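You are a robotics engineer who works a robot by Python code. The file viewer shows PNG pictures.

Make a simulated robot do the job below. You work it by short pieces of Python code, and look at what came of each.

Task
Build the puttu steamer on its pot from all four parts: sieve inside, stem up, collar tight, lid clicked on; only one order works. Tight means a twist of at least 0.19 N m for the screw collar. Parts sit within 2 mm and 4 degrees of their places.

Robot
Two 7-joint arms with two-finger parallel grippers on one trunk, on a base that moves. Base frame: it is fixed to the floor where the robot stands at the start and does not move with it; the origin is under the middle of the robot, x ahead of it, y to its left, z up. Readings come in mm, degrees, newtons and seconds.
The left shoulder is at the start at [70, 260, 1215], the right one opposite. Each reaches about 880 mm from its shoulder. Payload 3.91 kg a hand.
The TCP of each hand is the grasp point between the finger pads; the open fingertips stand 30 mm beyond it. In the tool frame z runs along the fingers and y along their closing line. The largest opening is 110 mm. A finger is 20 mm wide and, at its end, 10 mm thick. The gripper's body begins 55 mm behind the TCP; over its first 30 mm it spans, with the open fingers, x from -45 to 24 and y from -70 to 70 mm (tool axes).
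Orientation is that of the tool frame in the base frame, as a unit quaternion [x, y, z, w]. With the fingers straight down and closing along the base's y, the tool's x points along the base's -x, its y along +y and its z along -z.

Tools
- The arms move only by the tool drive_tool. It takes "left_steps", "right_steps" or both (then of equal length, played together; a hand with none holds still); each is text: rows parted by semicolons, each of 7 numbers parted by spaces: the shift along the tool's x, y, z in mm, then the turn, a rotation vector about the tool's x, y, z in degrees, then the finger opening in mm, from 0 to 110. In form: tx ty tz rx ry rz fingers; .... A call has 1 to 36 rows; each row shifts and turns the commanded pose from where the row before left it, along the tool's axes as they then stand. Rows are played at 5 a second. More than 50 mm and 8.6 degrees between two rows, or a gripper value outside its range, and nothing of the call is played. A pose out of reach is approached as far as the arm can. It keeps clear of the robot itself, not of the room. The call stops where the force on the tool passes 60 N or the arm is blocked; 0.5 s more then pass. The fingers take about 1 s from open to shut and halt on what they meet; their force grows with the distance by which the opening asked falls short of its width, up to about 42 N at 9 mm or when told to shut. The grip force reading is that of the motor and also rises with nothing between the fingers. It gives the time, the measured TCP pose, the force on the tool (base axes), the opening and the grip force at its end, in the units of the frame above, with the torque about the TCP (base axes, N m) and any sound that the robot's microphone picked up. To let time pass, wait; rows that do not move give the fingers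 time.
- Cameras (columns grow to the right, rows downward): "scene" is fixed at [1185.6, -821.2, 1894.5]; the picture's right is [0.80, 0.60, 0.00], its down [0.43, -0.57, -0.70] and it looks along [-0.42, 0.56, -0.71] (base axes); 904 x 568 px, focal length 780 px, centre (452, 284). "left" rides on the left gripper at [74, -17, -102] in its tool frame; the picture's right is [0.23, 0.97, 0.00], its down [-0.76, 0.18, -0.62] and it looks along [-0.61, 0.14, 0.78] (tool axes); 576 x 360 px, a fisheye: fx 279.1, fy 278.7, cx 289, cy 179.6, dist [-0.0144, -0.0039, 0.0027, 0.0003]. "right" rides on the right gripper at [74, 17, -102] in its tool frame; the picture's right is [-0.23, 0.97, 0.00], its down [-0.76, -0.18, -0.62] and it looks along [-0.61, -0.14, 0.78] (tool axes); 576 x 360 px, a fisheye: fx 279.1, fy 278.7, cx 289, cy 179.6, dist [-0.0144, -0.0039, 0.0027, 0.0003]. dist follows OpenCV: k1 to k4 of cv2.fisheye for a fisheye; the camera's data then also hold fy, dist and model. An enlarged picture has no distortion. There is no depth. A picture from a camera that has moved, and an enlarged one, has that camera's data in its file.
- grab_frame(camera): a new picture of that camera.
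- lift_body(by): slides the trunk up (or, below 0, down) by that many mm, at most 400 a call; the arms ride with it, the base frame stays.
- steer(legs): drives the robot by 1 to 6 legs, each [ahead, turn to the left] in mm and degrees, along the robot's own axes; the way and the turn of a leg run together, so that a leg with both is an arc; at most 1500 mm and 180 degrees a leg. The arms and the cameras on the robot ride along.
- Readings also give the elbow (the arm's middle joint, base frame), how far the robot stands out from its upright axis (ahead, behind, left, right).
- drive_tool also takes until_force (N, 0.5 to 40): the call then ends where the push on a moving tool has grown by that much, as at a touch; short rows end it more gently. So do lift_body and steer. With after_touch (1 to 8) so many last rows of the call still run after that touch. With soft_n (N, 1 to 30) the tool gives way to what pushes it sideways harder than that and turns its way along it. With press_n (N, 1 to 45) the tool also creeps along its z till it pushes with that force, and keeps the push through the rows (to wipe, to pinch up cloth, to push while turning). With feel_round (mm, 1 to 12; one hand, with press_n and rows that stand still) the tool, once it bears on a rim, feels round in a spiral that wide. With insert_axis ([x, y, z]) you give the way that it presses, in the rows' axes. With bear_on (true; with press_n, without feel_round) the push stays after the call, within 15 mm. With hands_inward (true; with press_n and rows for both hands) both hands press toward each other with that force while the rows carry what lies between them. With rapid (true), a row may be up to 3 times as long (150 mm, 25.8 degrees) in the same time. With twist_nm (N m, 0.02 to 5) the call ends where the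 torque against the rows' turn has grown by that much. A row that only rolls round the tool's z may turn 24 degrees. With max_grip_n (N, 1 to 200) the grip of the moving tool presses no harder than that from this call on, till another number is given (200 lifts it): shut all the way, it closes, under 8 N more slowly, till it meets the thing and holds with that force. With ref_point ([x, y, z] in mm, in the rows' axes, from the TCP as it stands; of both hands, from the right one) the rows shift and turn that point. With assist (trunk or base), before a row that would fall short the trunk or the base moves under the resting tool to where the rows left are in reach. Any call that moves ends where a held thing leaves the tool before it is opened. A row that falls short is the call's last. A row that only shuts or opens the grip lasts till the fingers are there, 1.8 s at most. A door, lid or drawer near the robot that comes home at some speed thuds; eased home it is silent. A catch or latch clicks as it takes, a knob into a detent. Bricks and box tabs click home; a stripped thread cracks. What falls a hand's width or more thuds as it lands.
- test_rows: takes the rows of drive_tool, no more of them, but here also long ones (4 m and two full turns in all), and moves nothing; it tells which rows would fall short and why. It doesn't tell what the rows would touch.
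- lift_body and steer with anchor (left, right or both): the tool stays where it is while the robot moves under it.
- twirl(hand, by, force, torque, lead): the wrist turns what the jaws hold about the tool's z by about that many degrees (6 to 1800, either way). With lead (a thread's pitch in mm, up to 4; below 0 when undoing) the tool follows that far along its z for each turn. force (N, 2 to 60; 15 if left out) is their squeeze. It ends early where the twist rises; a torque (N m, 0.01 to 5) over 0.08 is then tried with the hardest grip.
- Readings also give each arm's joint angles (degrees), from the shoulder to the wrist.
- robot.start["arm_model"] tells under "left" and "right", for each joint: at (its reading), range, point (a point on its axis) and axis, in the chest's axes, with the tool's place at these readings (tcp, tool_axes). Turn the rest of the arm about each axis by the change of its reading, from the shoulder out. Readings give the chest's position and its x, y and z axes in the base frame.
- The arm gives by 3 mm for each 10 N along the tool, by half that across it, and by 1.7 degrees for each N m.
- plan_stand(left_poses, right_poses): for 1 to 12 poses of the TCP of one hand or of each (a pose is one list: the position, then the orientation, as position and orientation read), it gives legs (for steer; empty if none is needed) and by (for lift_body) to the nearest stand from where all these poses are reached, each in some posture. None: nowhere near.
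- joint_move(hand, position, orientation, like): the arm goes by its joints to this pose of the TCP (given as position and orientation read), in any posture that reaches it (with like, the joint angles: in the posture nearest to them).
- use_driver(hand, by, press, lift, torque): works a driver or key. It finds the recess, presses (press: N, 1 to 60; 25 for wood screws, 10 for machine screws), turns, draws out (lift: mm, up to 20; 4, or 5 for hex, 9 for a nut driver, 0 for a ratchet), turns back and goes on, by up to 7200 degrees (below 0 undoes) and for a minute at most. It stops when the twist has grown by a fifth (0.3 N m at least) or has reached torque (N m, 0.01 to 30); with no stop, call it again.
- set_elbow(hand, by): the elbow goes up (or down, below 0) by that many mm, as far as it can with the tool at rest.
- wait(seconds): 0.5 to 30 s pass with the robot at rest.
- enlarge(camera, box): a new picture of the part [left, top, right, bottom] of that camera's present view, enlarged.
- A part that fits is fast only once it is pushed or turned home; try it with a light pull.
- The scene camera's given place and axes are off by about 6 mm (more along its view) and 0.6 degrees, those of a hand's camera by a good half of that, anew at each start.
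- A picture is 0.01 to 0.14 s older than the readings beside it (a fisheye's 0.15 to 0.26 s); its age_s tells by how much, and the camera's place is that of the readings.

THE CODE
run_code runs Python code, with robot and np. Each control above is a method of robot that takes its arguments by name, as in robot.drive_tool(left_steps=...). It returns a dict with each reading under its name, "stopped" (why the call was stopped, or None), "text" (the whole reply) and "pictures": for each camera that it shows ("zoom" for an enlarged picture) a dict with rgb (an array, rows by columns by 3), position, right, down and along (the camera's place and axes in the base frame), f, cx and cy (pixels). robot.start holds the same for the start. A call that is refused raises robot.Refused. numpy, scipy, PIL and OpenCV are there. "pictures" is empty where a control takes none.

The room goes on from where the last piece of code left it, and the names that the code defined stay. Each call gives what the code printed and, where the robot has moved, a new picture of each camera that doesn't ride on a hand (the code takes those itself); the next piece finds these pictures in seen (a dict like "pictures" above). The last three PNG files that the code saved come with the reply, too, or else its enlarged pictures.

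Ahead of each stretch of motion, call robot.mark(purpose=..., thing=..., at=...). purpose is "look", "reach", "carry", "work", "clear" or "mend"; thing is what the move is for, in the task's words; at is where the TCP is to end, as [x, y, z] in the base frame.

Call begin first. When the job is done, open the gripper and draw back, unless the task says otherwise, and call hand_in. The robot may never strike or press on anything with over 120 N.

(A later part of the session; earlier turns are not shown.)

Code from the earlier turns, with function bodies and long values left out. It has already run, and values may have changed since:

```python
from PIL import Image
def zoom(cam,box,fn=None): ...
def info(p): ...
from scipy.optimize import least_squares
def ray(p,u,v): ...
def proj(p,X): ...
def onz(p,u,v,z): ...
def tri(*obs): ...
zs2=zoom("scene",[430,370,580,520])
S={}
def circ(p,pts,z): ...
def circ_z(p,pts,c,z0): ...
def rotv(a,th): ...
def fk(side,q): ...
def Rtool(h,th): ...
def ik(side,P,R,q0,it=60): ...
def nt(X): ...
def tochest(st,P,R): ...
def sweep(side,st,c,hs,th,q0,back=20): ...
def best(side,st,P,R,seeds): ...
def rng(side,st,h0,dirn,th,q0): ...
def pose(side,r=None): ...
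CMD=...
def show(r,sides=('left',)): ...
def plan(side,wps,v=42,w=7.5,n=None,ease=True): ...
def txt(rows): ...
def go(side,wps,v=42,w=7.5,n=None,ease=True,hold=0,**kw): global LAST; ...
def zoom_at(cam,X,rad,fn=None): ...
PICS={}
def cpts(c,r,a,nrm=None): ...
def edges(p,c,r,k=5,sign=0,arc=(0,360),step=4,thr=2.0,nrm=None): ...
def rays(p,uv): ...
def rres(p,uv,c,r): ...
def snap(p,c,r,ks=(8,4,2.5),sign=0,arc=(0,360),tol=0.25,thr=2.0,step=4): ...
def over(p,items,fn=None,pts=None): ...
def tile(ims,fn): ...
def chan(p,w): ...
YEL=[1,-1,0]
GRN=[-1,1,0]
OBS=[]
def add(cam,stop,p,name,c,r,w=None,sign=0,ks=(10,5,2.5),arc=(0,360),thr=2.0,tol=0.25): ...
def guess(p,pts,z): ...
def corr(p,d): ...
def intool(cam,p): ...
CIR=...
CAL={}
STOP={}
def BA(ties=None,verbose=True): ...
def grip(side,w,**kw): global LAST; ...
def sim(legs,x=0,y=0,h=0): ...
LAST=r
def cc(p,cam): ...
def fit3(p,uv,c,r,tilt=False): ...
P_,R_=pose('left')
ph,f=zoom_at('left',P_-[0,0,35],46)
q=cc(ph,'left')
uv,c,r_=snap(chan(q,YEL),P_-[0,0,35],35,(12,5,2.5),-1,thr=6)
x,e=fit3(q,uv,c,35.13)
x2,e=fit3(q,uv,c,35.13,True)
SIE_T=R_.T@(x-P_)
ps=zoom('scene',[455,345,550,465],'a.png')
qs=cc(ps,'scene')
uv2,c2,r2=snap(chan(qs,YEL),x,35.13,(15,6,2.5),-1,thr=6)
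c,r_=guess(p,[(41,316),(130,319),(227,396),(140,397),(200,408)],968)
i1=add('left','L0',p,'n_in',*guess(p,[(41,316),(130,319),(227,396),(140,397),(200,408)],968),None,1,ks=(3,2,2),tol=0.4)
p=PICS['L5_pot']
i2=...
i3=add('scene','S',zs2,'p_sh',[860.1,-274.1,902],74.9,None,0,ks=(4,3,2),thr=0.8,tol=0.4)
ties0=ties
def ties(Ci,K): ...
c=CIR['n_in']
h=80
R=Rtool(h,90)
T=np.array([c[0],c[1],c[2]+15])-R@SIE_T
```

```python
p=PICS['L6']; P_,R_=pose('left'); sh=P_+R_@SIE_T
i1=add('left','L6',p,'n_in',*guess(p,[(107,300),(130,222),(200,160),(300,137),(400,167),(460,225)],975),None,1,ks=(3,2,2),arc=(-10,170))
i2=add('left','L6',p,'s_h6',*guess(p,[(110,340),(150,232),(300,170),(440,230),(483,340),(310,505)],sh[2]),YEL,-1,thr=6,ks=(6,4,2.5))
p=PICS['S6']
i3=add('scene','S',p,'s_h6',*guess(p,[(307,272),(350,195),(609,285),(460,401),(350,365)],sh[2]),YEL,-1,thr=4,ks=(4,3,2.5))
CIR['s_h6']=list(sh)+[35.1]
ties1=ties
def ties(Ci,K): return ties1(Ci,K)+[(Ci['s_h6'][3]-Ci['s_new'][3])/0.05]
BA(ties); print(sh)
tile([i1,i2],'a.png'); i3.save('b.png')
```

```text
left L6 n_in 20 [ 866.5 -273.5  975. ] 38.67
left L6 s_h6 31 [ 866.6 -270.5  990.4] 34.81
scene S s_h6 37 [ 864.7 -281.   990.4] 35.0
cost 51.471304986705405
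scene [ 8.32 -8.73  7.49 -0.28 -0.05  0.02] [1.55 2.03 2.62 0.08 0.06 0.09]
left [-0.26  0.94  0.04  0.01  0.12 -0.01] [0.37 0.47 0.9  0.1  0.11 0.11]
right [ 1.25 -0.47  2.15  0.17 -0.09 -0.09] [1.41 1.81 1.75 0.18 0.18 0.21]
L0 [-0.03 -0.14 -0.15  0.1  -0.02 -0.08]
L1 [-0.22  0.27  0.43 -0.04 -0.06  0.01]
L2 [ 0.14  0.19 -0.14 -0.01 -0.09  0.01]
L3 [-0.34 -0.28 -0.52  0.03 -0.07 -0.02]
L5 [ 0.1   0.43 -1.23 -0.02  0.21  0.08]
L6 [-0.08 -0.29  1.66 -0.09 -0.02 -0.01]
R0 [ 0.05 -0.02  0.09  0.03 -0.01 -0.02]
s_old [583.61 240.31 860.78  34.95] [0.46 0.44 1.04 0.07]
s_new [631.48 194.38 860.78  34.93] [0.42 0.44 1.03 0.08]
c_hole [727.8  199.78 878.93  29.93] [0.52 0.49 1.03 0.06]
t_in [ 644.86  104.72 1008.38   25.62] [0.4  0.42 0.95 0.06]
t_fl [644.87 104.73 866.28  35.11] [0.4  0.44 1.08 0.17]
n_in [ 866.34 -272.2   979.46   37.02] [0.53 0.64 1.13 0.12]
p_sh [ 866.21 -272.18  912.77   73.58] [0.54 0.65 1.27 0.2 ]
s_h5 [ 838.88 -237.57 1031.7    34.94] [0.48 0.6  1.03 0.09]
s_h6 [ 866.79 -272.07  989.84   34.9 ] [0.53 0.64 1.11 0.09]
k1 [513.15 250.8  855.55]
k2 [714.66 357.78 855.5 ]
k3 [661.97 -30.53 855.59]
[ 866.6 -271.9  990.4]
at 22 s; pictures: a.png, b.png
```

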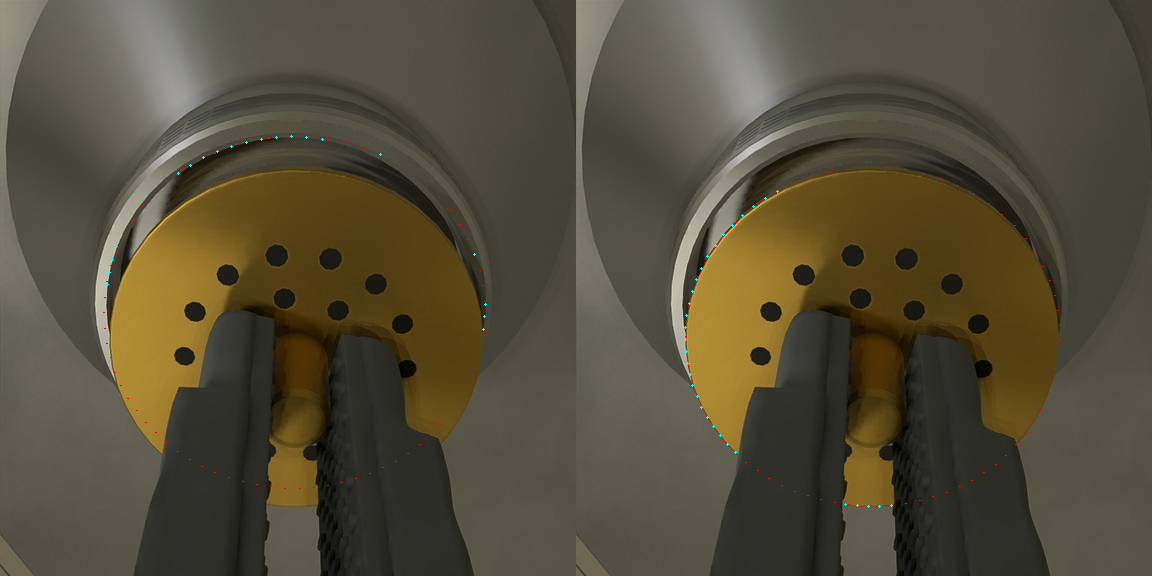

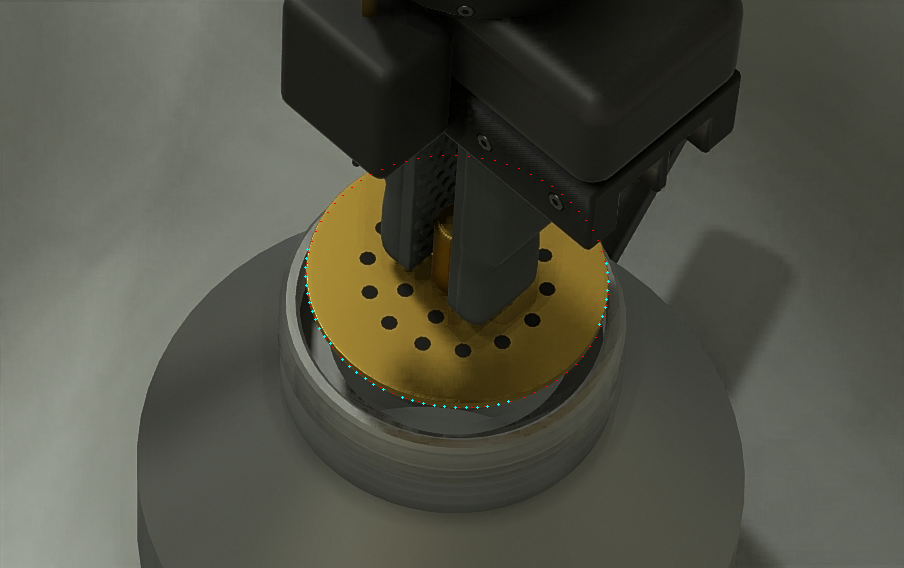

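View /workdir/runs/start0/a.png

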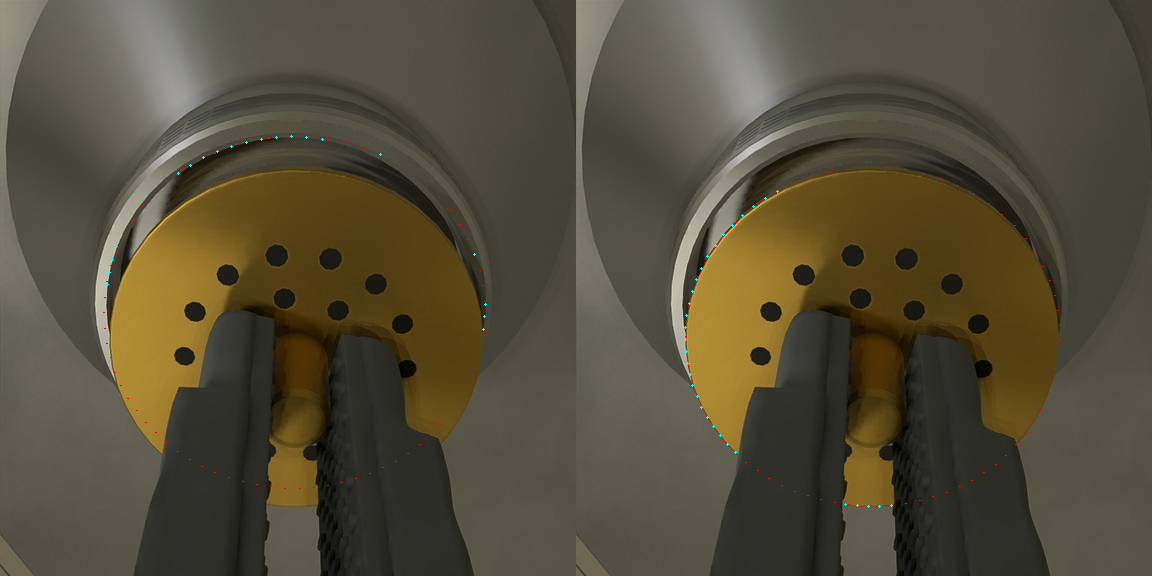

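```python
def holes(p,seeds,rad=13):
    g=p['rgb'].astype(float); y=g[...,0]-g[...,2]; out=[]
    for u,v in seeds:
        for _ in range(2):
            u0,v0=int(round(u)),int(round(v)); w=y[v0-rad:v0+rad+1,u0-rad:u0+rad+1]; yy,xx=np.mgrid[-rad:rad+1,-rad:rad+1]
            m=(w<0.5*(w.min()+np.percentile(w,90)))&(xx**2+yy**2<=rad**2); u=u0+xx[m].mean(); v=v0+yy[m].mean()
        out.append((u,v))
    return np.repeat(np.array(out),2,0)
OBS[:]=[o for o in OBS if o[3] not in('s_h5','s_h6') and not(o[1]=='L6' and o[3]=='n_in')]
OBS.append(('left','L6',PICS['L6'],'s_h6',holes(PICS['L6'],[(184,356),(194,311),(227,274),(276,255),(330,258),(376,283),(402,323)])))
OBS.append(('scene','S',PICS['S6'],'s_h6',holes(PICS['S6'],[(367,258),(370,292),(389,322),(422,343),(463,350),(502,342),(532,320),(547,289)],11)))
OBS.append(('left','L5',PICS['L5_pot'],'s_h5',holes(PICS['L5_pot'],[(138,398),(146,361),(173,331),(214,315),(258,318),(296,339),(318,371)],11)))
OBS.append(('scene','S',ps,'s_h5',holes(ps,[(379,148),(385,173),(403,194),(432,207),(464,210),(494,200),(515,182),(523,157)],9)))
OBS.append(('left','L3',PICS['L3_sieve'],'s_ring',holes(PICS['L3_sieve'],[(217,242),(269,221),(328,224),(377,251),(406,294),(216,411),(260,431),(309,433)],14)))
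OBS.append(('left','L2',PICS['L2_sieve'],'s_ring',holes(PICS['L2_sieve'],[(300,189),(356,193),(404,221),(432,267),(437,319),(418,367),(382,402),(335,420),(285,417),(241,395),(210,355),(199,305),(211,254),(247,212)],14)))
CIR['s_ring']=list(CIR['s_new'][:3])+[20.]; CIR['s_h5'][3]=20; CIR['s_h6'][3]=20
def ties(Ci,K): return ties0(Ci,K)+[(Ci['n_in'][0]-Ci['p_sh'][0])/0.15,(Ci['n_in'][1]-Ci['p_sh'][1])/0.15,(Ci['s_h5'][3]-Ci['s_ring'][3])/0.02,(Ci['s_h6'][3]-Ci['s_ring'][3])/0.02]+list((Ci['s_ring'][:3]-Ci['s_new'][:3])/0.3)
PICS['L6_pot'],_=zoom_at('left',[866,-272,910],82)
i1=add('left','L6',PICS['L6_pot'],'p_sh',[866,-273,909],74.5,None,0,ks=(8,4,2),thr=0.8,arc=(-40,200))
BA(ties)
q=corr(PICS['L6'],CAL['left']+STOP['L6'])
q['rgb']=np.clip((q['rgb']/255.)**0.6*255,0,255).astype(np.uint8)
over(q,[(CIR['n_in'][:3],CIR['n_in'][3])]).resize((1152,1152),Image.LANCZOS).crop((100,100,1100,800)).save('a.png'); i1.save('b.png')
```

```text
left L6 p_sh 58 [ 865.7 -271.1  909. ] 74.39
cost 21.819782678824648
scene [ 6.45 -5.67  5.93 -0.19  0.01  0.04] [1.53 2.19 2.87 0.09 0.06 0.09]
left [ 0.12  1.05 -0.04  0.05 -0.01  0.02] [0.36 0.47 0.91 0.1  0.1  0.11]
right [ 0.59 -0.54  1.59  0.17 -0.1  -0.07] [1.4  1.81 1.75 0.18 0.18 0.21]
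L0 [ 0.05 -0.1  -0.25  0.06  0.03 -0.05]
L1 [-0.23  0.23  0.46 -0.04 -0.04  0.02]
L2 [ 0.16  0.22 -0.06 -0.02 -0.08  0.02]
L3 [-0.36 -0.3  -0.39  0.03 -0.06 -0.02]
L5 [ 0.09 -0.04 -0.71  0.07  0.13  0.05]
L6 [-0.03  0.13  0.98 -0.11 -0.03 -0.02]
R0 [ 0.02 -0.02  0.06  0.03 -0.02 -0.01]
s_old [583.7  240.3  860.39  35.02] [0.45 0.44 1.03 0.07]
s_new [631.6  194.18 860.39  35.02] [0.42 0.43 1.03 0.07]
c_hole [728.12 199.46 878.53  29.98] [0.52 0.49 1.02 0.06]
t_in [ 644.99  104.24 1007.95   25.7 ] [0.4  0.43 0.95 0.06]
t_fl [645.   104.24 865.72  35.13] [0.4  0.44 1.08 0.18]
n_in [ 865.75 -272.39  976.29   36.78] [0.56 0.69 1.2  0.14]
p_sh [ 865.72 -272.41  910.19   73.98] [0.56 0.68 1.27 0.22]
s_h5 [ 838.48 -238.   1030.13   21.02] [0.48 0.59 1.08 0.06]
s_h6 [ 866.51 -272.8   989.92   21.02] [0.52 0.64 1.13 0.06]
s_ring [631.59 194.12 860.43  21.02] [0.43 0.45 1.05 0.06]
k1 [513.12 250.91 855.2 ]
k2 [715.05 357.81 855.16]
k3 [661.95 -31.37 855.23]
at 22 s; pictures: a.png, b.png
```

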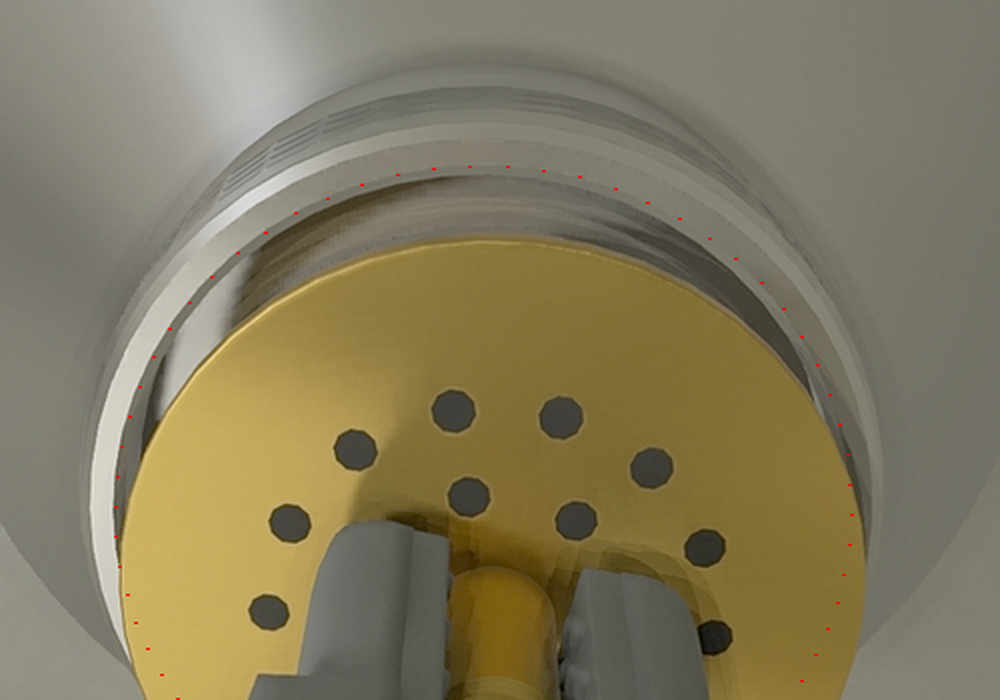

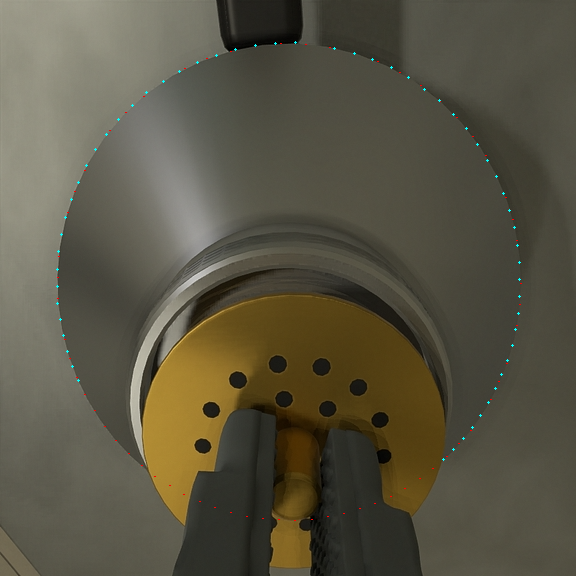

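```python
def nudge(side,steps,w=None,hold=0,**kw):
    """steps: shifts in the base frame; orientation kept"""
    global LAST
    c=CMD[side]; w=c[4] if w is None else w
    rows=[np.r_[c[1].T@np.array(s,float),0,0,0,w] for s in steps]+[np.r_[np.zeros(6),w]]*hold
    r=robot.drive_tool(**{side+'_steps':txt(rows)},**kw); LAST=r
    c[0]=c[0]+np.sum(steps,0); c[4]=w; show(r,(side,)); return r
OFF=pose('left')[0]-CMD['left'][0]
r=nudge('left',[(-0.4,0,-3),(-0.3,0,-4),(0,0,-4),(0,0,-3.5),(0,0,-2.5)]+[(0,0,-1)]*8,until_force=2.5)
PICS['L7'],f=zoom_at('left',[866,-272,972],52,'a.png')
PICS['S7']=zoom('scene',[455,375,550,470],'b.png')
```

```text
t 23.2 stopped stopped in row 5 (left hand): the force on the tool changed by as much as was asked; the commanded pose now lies on the row's line, as far along as the tool got
left [ 865.8 -274.  1011.9] dP [ 1.7 -0.2 13.1] dR [ 0.2 -0.3  0.2] F [0.4, 0.9, -0.4] M [-0.02, -0.03, -0.03] w 10.4 g 22.2 
  q [101.1, -2.9, -120.5, 74.3, -62.9, 18.5, 72.0] elb [745.5, -85.6, 1367.9]
["left joints allow a turn about the tool's z of: [260.0, -110.0]", "stopped in row 5 (left hand): the force on the tool changed by as much as was asked; the commanded pose now lies on the row's line, as far along as the tool got"]
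at 23 s; pictures: scene, a.png, b.png
```

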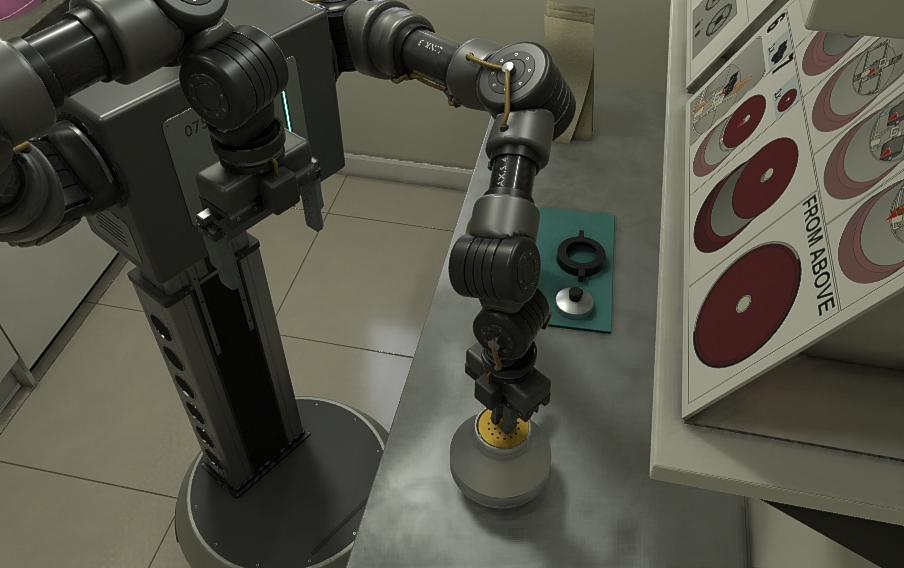

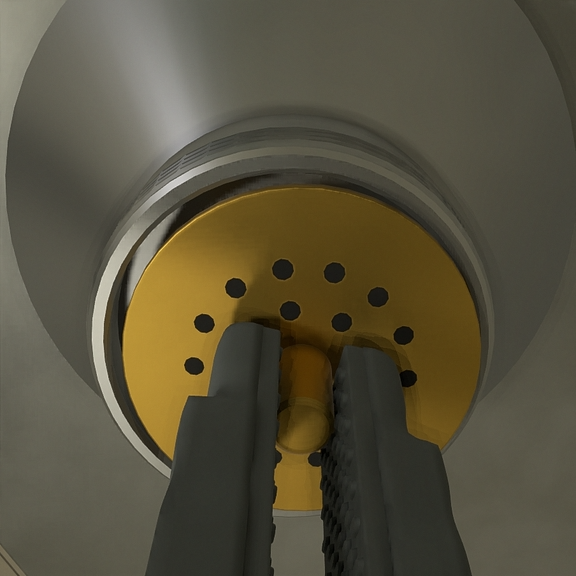

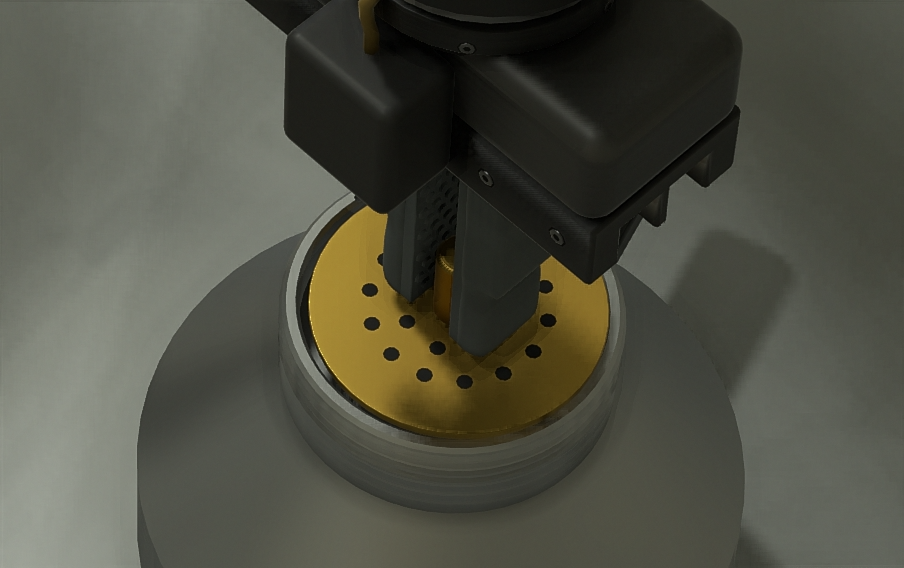

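```python
OBS.append(('left','L7',PICS['L7'],'s_h7',holes(PICS['L7'],[(193,366),(204,323),(235,288),(282,269),(334,272),(378,297),(403,335)])))
OBS.append(('scene','S',PICS['S7'],'s_h7',holes(PICS['S7'],[(370,289),(372,323),(391,354),(424,375),(464,382),(503,373),(533,351),(548,320)],11)))
CIR['s_h7']=[866.5,-273,978,21]
PICS['L7_pot'],_=zoom_at('left',[866,-272,910],82)
i1=add('left','L7',PICS['L7_pot'],'p_sh',[866,-273,909],74.5,None,0,ks=(8,4,2),thr=0.8,arc=(-40,200))
ties2=ties
def ties(Ci,K): return ties2(Ci,K)+[(Ci['s_h7'][3]-Ci['s_ring'][3])/0.02]
BA(ties)
q=corr(PICS['L7'],CAL['left']+STOP['L7'])
print(circ(q,[(105,335),(122,262),(178,200),(290,168),(350,175),(420,212),(130,425),(168,475)],CIR['n_in'][2]))
q['rgb']=np.clip((q['rgb']/255.)**0.6*255,0,255).astype(np.uint8)
over(q,[(CIR['n_in'][:3],CIR['n_in'][3])]).resize((1152,1152),Image.LANCZOS).crop((100,200,1100,1100)).save('a.png')
```

```text
left L7 p_sh 58 [ 865.9 -273.   909. ] 73.88
cost 24.894071244916205
scene [ 6.09 -5.08  4.31 -0.18  0.01  0.07] [1.46 2.15 2.73 0.09 0.06 0.08]
left [ 0.18  1.07 -0.04  0.06 -0.04  0.02] [0.35 0.47 0.91 0.1  0.1  0.1 ]
right [ 0.25 -0.57  1.37  0.18 -0.1  -0.07] [1.4  1.81 1.74 0.18 0.18 0.21]
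L0 [ 0.08 -0.07 -0.33  0.05  0.03 -0.05]
L1 [-0.25  0.2   0.46 -0.03 -0.04  0.02]
L2 [ 0.19  0.23 -0.   -0.02 -0.08  0.01]
L3 [-0.34 -0.31 -0.31  0.03 -0.06 -0.01]
L5 [ 0.12  0.02 -0.4   0.04  0.12  0.04]
L6 [ 0.02  0.16  1.41 -0.14 -0.02 -0.02]
L7 [-0.13 -0.11 -0.81  0.08 -0.01  0.01]
R0 [ 0.01 -0.02  0.05  0.03 -0.02 -0.01]
s_old [583.76 240.27 860.13  35.06] [0.45 0.44 1.03 0.07]
s_new [631.68 194.08 860.13  35.05] [0.42 0.43 1.02 0.07]
c_hole [728.32 199.34 878.26  30.01] [0.51 0.49 1.01 0.06]
t_in [ 645.07  104.07 1007.81   25.73] [0.39 0.42 0.95 0.06]
t_fl [645.08 104.08 865.48  35.15] [0.4  0.43 1.07 0.17]
n_in [ 865.84 -272.91  975.74   36.84] [0.49 0.62 1.14 0.14]
p_sh [ 865.8  -272.93  909.54   74.09] [0.48 0.61 1.19 0.21]
s_h5 [ 838.56 -238.43 1029.64   21.05] [0.43 0.54 1.03 0.06]
s_h6 [ 866.6  -273.3   989.36   21.04] [0.45 0.58 1.08 0.06]
s_ring [631.67 194.02 860.16  21.05] [0.42 0.45 1.04 0.06]
s_h7 [ 867.93 -273.63  978.14   21.04] [0.46 0.59 1.09 0.06]
k1 [513.1  250.92 854.94]
k2 [715.26 357.85 854.9 ]
k3 [662.   -31.74 854.97]
(array([ 866.7, -274. ,   37.8]), 0.4)
at 23 s; pictures: a.png
```

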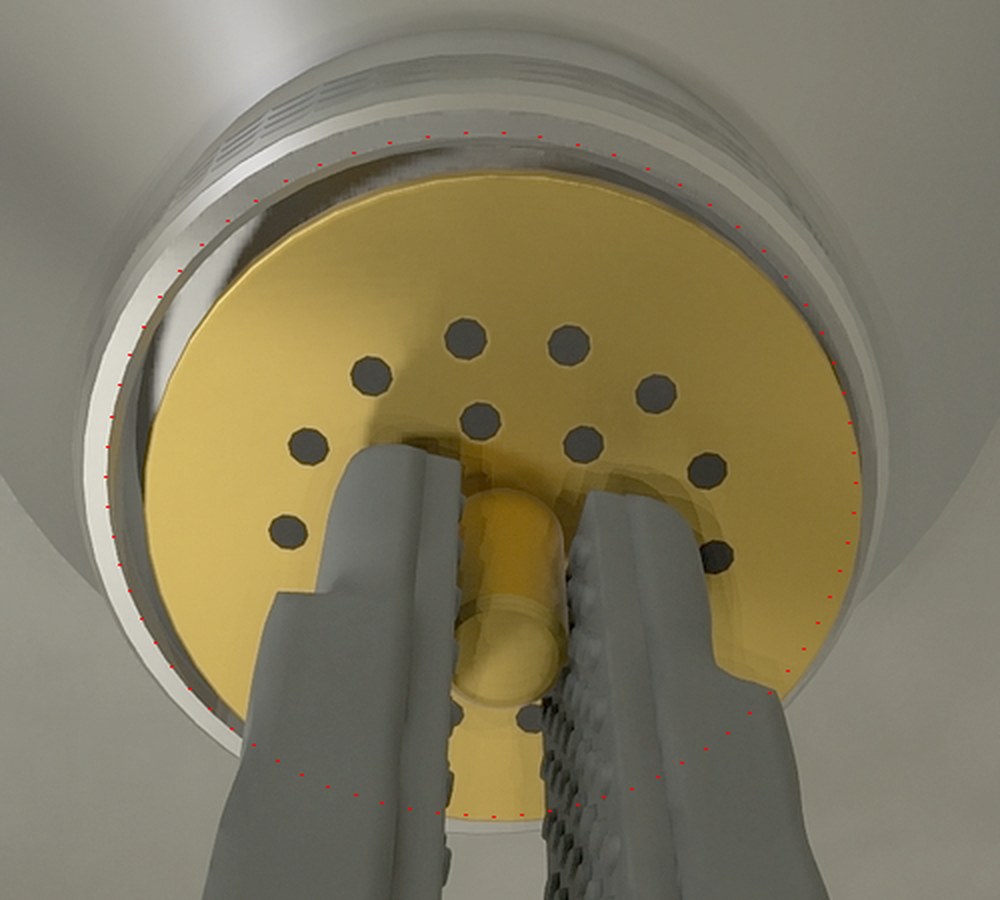

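```python
CMD['left'][0][2]=1011.9
r=nudge('left',[(-1.2,0.3,0.3),(-0.9,0.3,0),(0,0,0),(0,0,-1.5),(0,0,-2),(0,0,-2),(0,0,-1.5)]+[(0,0,-1)]*7,until_force=2.5)
PICS['L8'],f=zoom_at('left',[866,-272,972],52,'a.png')
PICS['S8']=zoom('scene',[455,375,550,470],'b.png')
```

```text
t 26.0 stopped stopped in row 11 (left hand): the force on the tool changed by as much as was asked; the commanded pose now lies on the row's line, as far along as the tool got
left [ 863.6 -272.2 1002.8] dP [1.6 1.  4.6] dR [ 0.2 -0.3  0.2] F [0.0, 0.3, 0.9] M [-0.04, 0.06, -0.03] w 10.4 g 22.4 
  q [100.1, -2.6, -120.5, 74.6, -62.5, 17.4, 72.2] elb [749.5, -82.0, 1358.3]
["left joints allow a turn about the tool's z of: [260.0, -110.0]", "stopped in row 11 (left hand): the force on the tool changed by as much as was asked; the commanded pose now lies on the row's line, as far along as the tool got"]
at 26 s; pictures: scene, a.png, b.png
```

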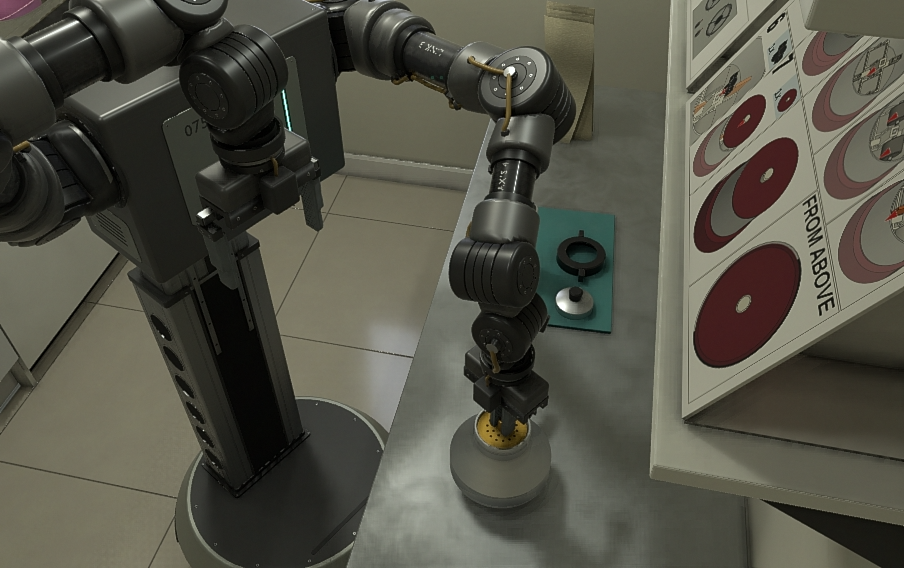

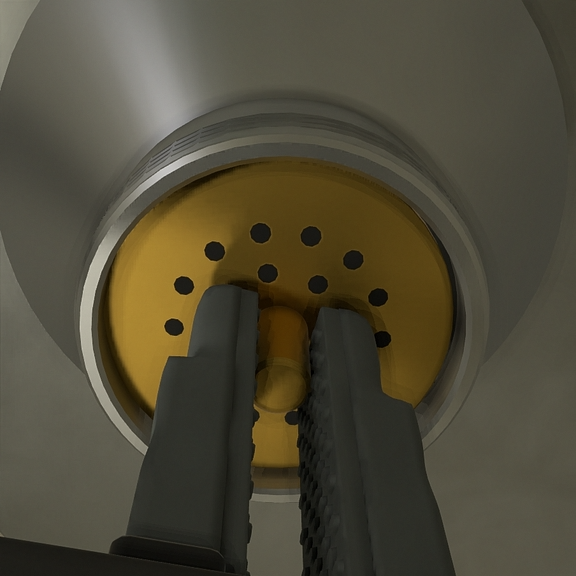

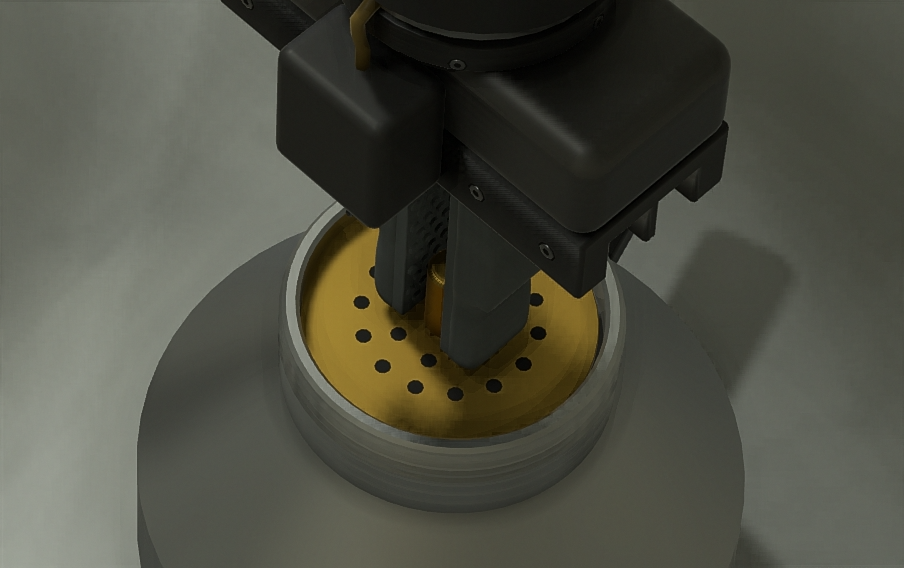

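```python
CMD['left'][0][2]=1002.8
robot.mark(purpose="clear",thing="sieve",at=[862,-273,1050])
r=grip('left',28)
robot.mark(purpose="reach",thing="tube",at=[645,104,993])
c=CMD['left'][0]
r=go('left',[(c[0],c[1],1035,80,90,30),(835,-225,1078,74,90,55),(690,45,1080,38,90,92),(645,103,1052,30,90,92),(644.5,103.5,993,30,90,90)],v=40,hold=2)
PICS['L9'],f=zoom_at('left',[645,104,990],55,'a.png')
Image.fromarray(f['rgb']).resize((1152,720),Image.LANCZOS).save('b.png')
PICS['S9']=zoom('scene',[455,375,550,470],'c.png')
```

```text
t 26.6 stopped None
left [ 863.6 -272.5 1003.5] dP [1.6 0.7 0.7] dR [ 0.1 -0.2  0.2] F [0.6, -0.5, 0.5] M [0.01, -0.04, 0.0] w 27.7 g 0.0 
  q [100.1, -2.5, -120.5, 74.9, -62.5, 17.3, 72.3] elb [749.9, -82.1, 1361.0]
["left joints allow a turn about the tool's z of: [260.0, -110.0]"]
t 30.5 stopped None
left [643.  103.1 993.7] dP [-1.5 -0.4  0.7] dR [0.2 0.1 0. ] F [-0.8, 0.1, -0.2] M [0.02, 0.01, 0.03] w 90.9 g 0.0 
  q [110.1, 65.3, -131.2, 137.9, -68.4, -10.8, 10.7] elb [570.7, 308.8, 1351.4]
["left joints allow a turn about the tool's z of: [180.0, -160.0]"]
at 31 s; pictures: scene, a.png, b.png, c.png
```

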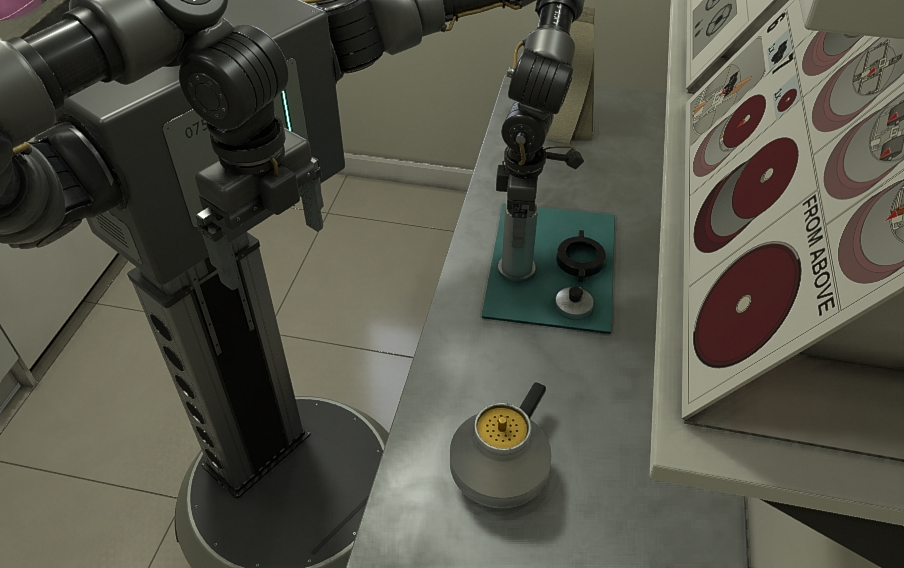

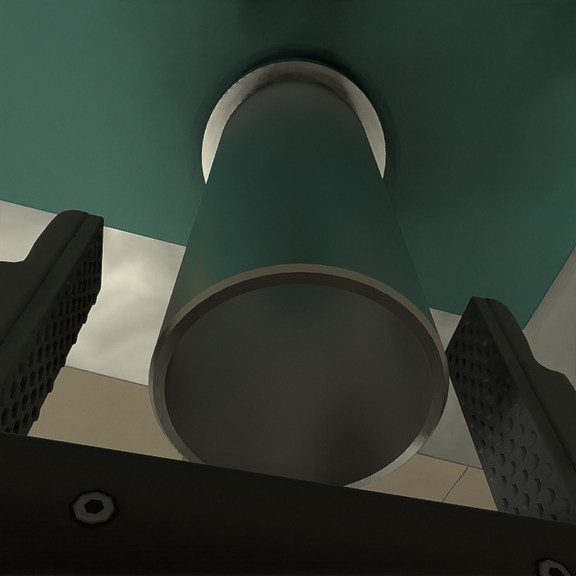

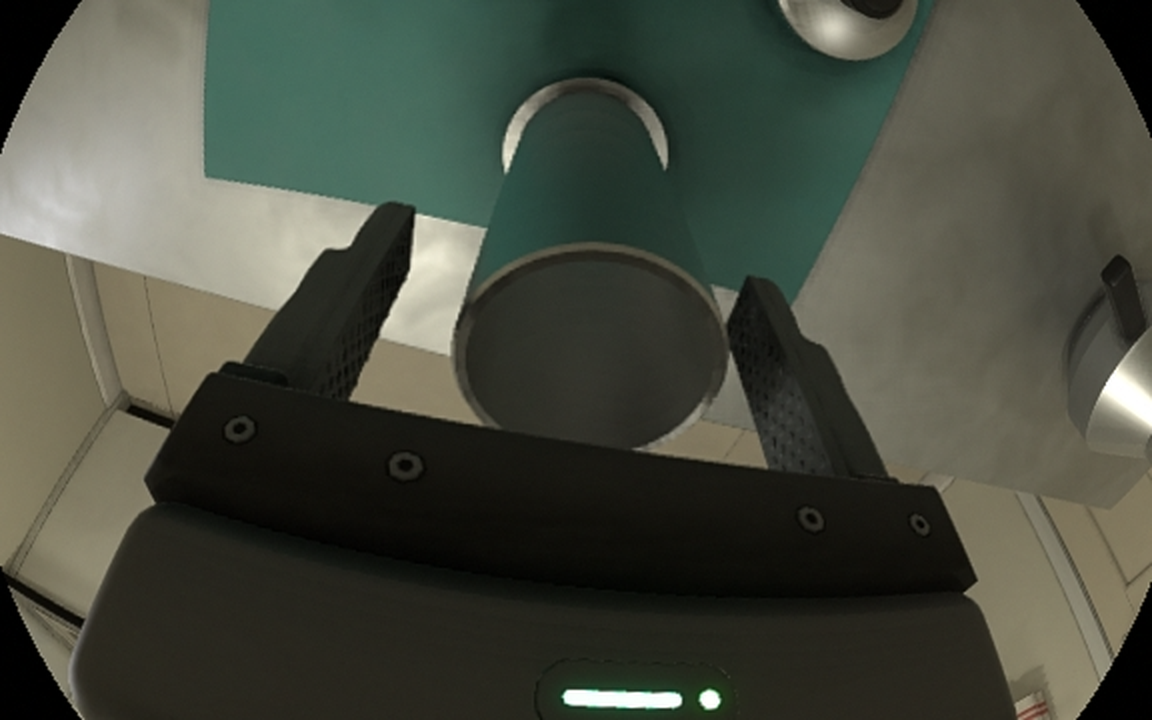

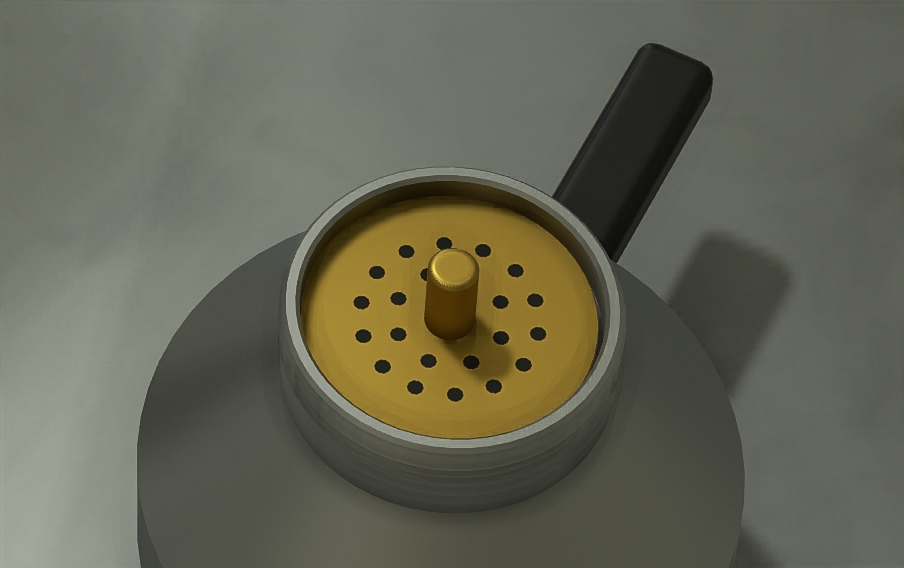

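```python
p=PICS['L9']; P_,R_=pose('left')
i1=add('left','L9',p,'t_in',*guess(p,[(164,380),(200,315),(300,282),(400,320),(432,385),(400,452)],1007.8),None,0,ks=(3,2,2),thr=0.8)
PICS['L9_fl'],_=zoom_at('left',[645,104,866],44)
p=PICS['L9_fl']; q=cc(p,'left')
i2=over(q,[(CIR['t_fl'][:3],CIR['t_fl'][3])])
tile([i1,i2],'a.png')
q=cc(PICS['L9'],'left'); x,e=fit3(q,OBS[-1][4],[645,104,1007.8],25.73); print(x,e,'tool',R_.T@(x-P_))
q=corr(PICS['S9'],CAL['scene']); hs=holes(PICS['S9'],[(361,302),(363,336),(382,366),(415,387),(455,394),(493,386),(523,364),(538,333),(535,300),(515,270),(483,250),(406,251),(376,272)],11)
print(fit3(q,hs,[866,-273,969],21.04,True), circ(q,hs,968.7), CIR['n_in'])
```

```text
left L9 t_in 71 [ 647.7  104.  1007.8] 25.38
[ 646.5  102.7 1007.2] 0.03740961248316842 tool [  2.8   2.  -13.5]
(array([ 865.2, -272.7,  969.2,   -0. ,   -0. ]), 0.012141824084381213) (array([ 865. , -272.4,   21.1]), 0.01) [ 865.8 -272.9  975.7   36.8]
at 31 s; pictures: a.png
```

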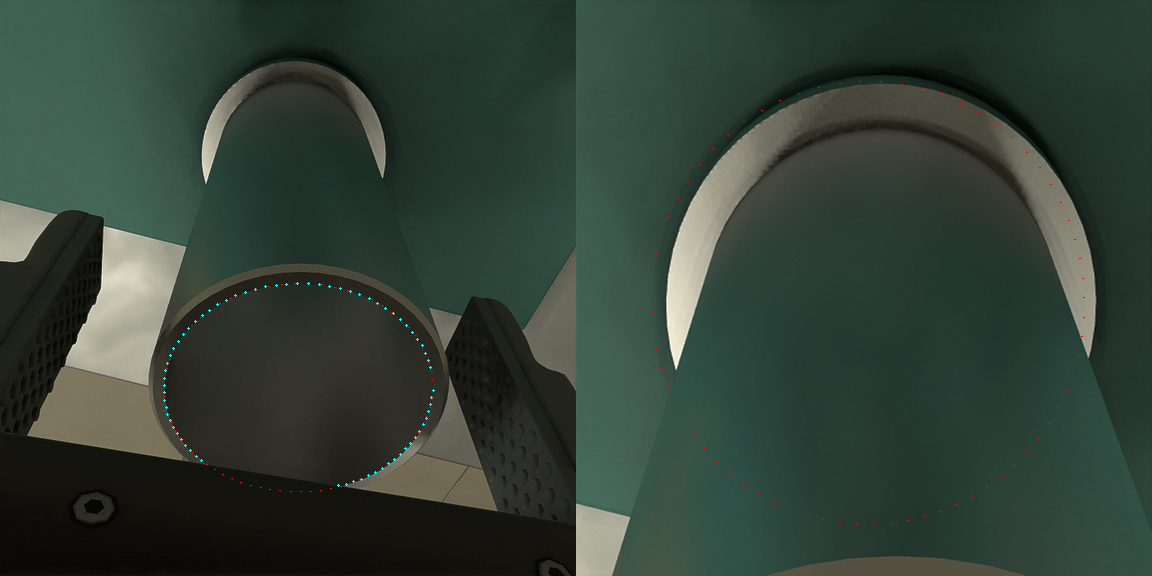

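```python
OBS.pop()
d=R_@np.array([2.8,2.0,0]); d[2]=0
r=nudge('left',[d],w=66)
r=grip('left',0,max_grip_n=38)
PICS['L10'],f=zoom_at('left',[645,104,990],55,'a.png'); PICS['L10_fl'],_=zoom_at('left',[645,104,866],44,'b.png')
P_,R_=pose('left'); q=cc(PICS['L10'],'left')
uv,c,r_=snap(q,P_+[0,0,13.5],25.7,(8,4,2),0,thr=0.8); x,e=fit3(q,uv,c,25.73); print(x,e,'tool',R_.T@(x-P_))
q=cc(PICS['L10_fl'],'left'); uv,c,r_=snap(chan(q,GRN),[x[0],x[1],865.5],35.15,(14,6,2),1,arc=(-60,125),thr=0.8); print(c,r_,len(uv)); x,e=fit3(q,uv,c,35.15); print(x,e,'tool',R_.T@(x-P_))
over(q,[(x,35.15)],'b.png',[uv])
```

```text
t 31.6 stopped None
left [647.7 103.3 991.2] dP [-0.2  0.1 -1.8] dR [ 0.1 -0.2  0. ] F [0.5, 0.4, 0.1] M [0.0, 0.0, 0.03] w 66.8 g 0.1 
  q [109.7, 65.2, -130.9, 137.2, -68.1, -11.0, 10.2] elb [575.5, 307.8, 1350.1]
["left joints allow a turn about the tool's z of: [180.0, -160.0]"]
t 32.4 stopped None
left [648.5 103.8 991.5] dP [ 0.6  0.6 -1.5] dR [ 0.1 -0.2  0. ] F [-0.1, -1.0, 0.5] M [0.0, 0.05, 0.02] w 56.9 g 41.0 
  q [109.7, 65.2, -130.9, 137.0, -68.1, -10.9, 10.0] elb [575.3, 306.3, 1349.1]
["left joints allow a turn about the tool's z of: [180.0, -160.0]"]
[ 648.9  105.  1008.5] 0.11657199462876566 tool [  1.   -0.8 -17. ]
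[648.9 105.  865.5] 34.423395289025144 15
[647.8 104.  860.7] 0.11659554675709181 tool [ -1.   -0.6 130.8]
at 32 s; pictures: scene, a.png, b.png
```

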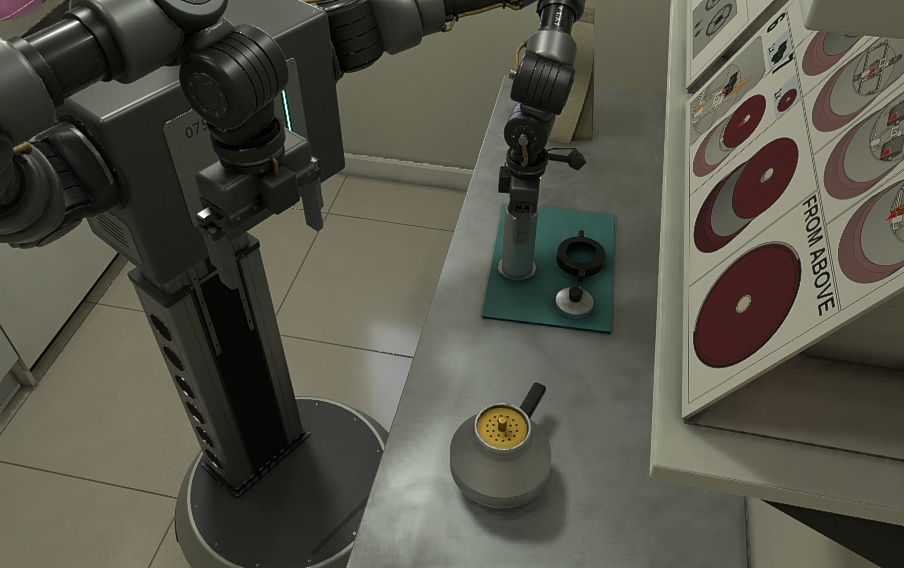

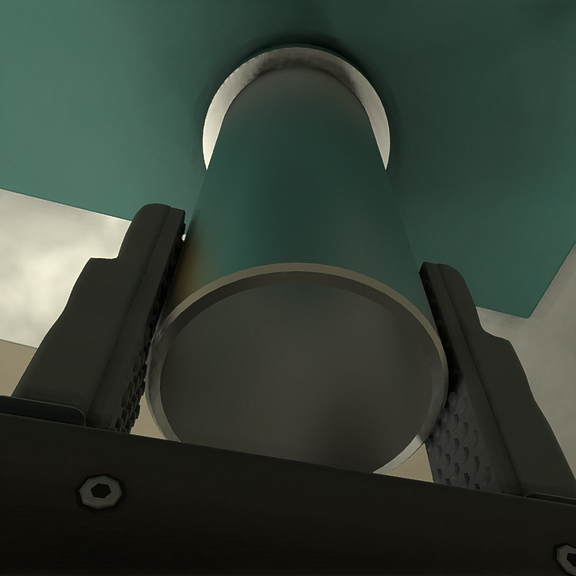

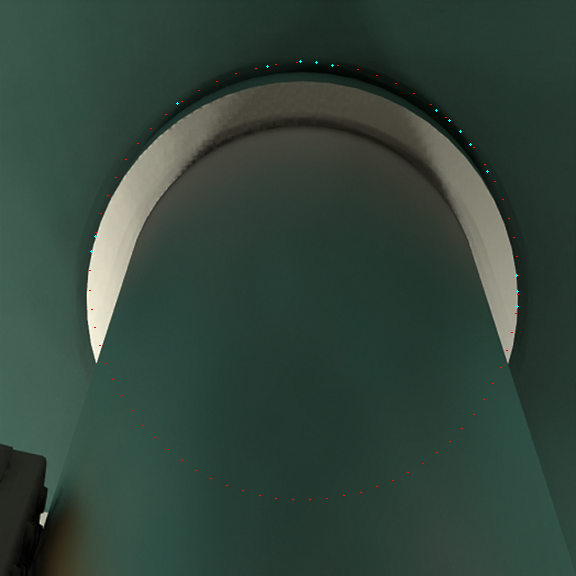

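```python
q=cc(PICS['L10_fl'],'left')
g=guess(q,[(87,295),(120,185),(200,107),(305,81),(430,122),(517,290)],865.5); print(g)
uv,c,r_=snap(q,*g,(4,3,2),-1,arc=(-70,130),thr=1.5); print(c,r_,len(uv)); x,e=fit3(q,uv,c,35.15); print(x,e,'tool',R_.T@(x-P_))
FL_T=R_.T@(x-P_); FL_UV=(PICS['L10_fl'],uv)
T=np.array([865.8,-272.9,975.7+10+8])-Rtool(30,90)@FL_T; T[:2]-=[0.8,0.3]; print(T)
robot.mark(purpose="carry",thing="tube",at=[float(T[0]),float(T[1]),float(T[2]-17)])
c=CMD['left'][0]
r=go('left',[(c[0]+2,c[1]-3,1030,30,90,0),(715,-15,1125,30,90,0),(825,-205,1155,30,90,0),(T[0],T[1],1143,30,90,0),(T[0],T[1],T[2],30,90,0)],v=36,hold=2)
PICS['L11'],f=zoom_at('left',[866,-273,985],54,'a.png')
PICS['L11_pot'],_=zoom_at('left',[866,-273,910],82,'c.png')
PICS['S11']=zoom('scene',[455,375,550,470],'b.png')
```

```text
([np.float64(646.7443935311654), np.float64(103.2323132942898), 865.5], np.float64(34.87322038199022))
[646.6 103.2 865.5] 34.958780288766555 47
[646.3 102.9 864.3] 0.017985990288899405 tool [ -2.9  -0.5 127.2]
[ 867.7 -272.2 1120.9]
t 36.7 stopped None
left [ 868.9 -271.8 1120.6] dP [ 1.2  0.4 -0.3] dR [ 0.1 -0.2  0. ] F [0.2, 0.5, -1.9] M [0.0, -0.03, 0.03] w 56.9 g 41.9 
  q [112.9, -1.8, -118.1, 76.6, -67.1, 28.5, 21.7] elb [731.4, -76.9, 1445.6]
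["left joints allow a turn about the tool's z of: [210.0, -150.0]"]
at 37 s; pictures: scene, a.png, c.png, b.png
```

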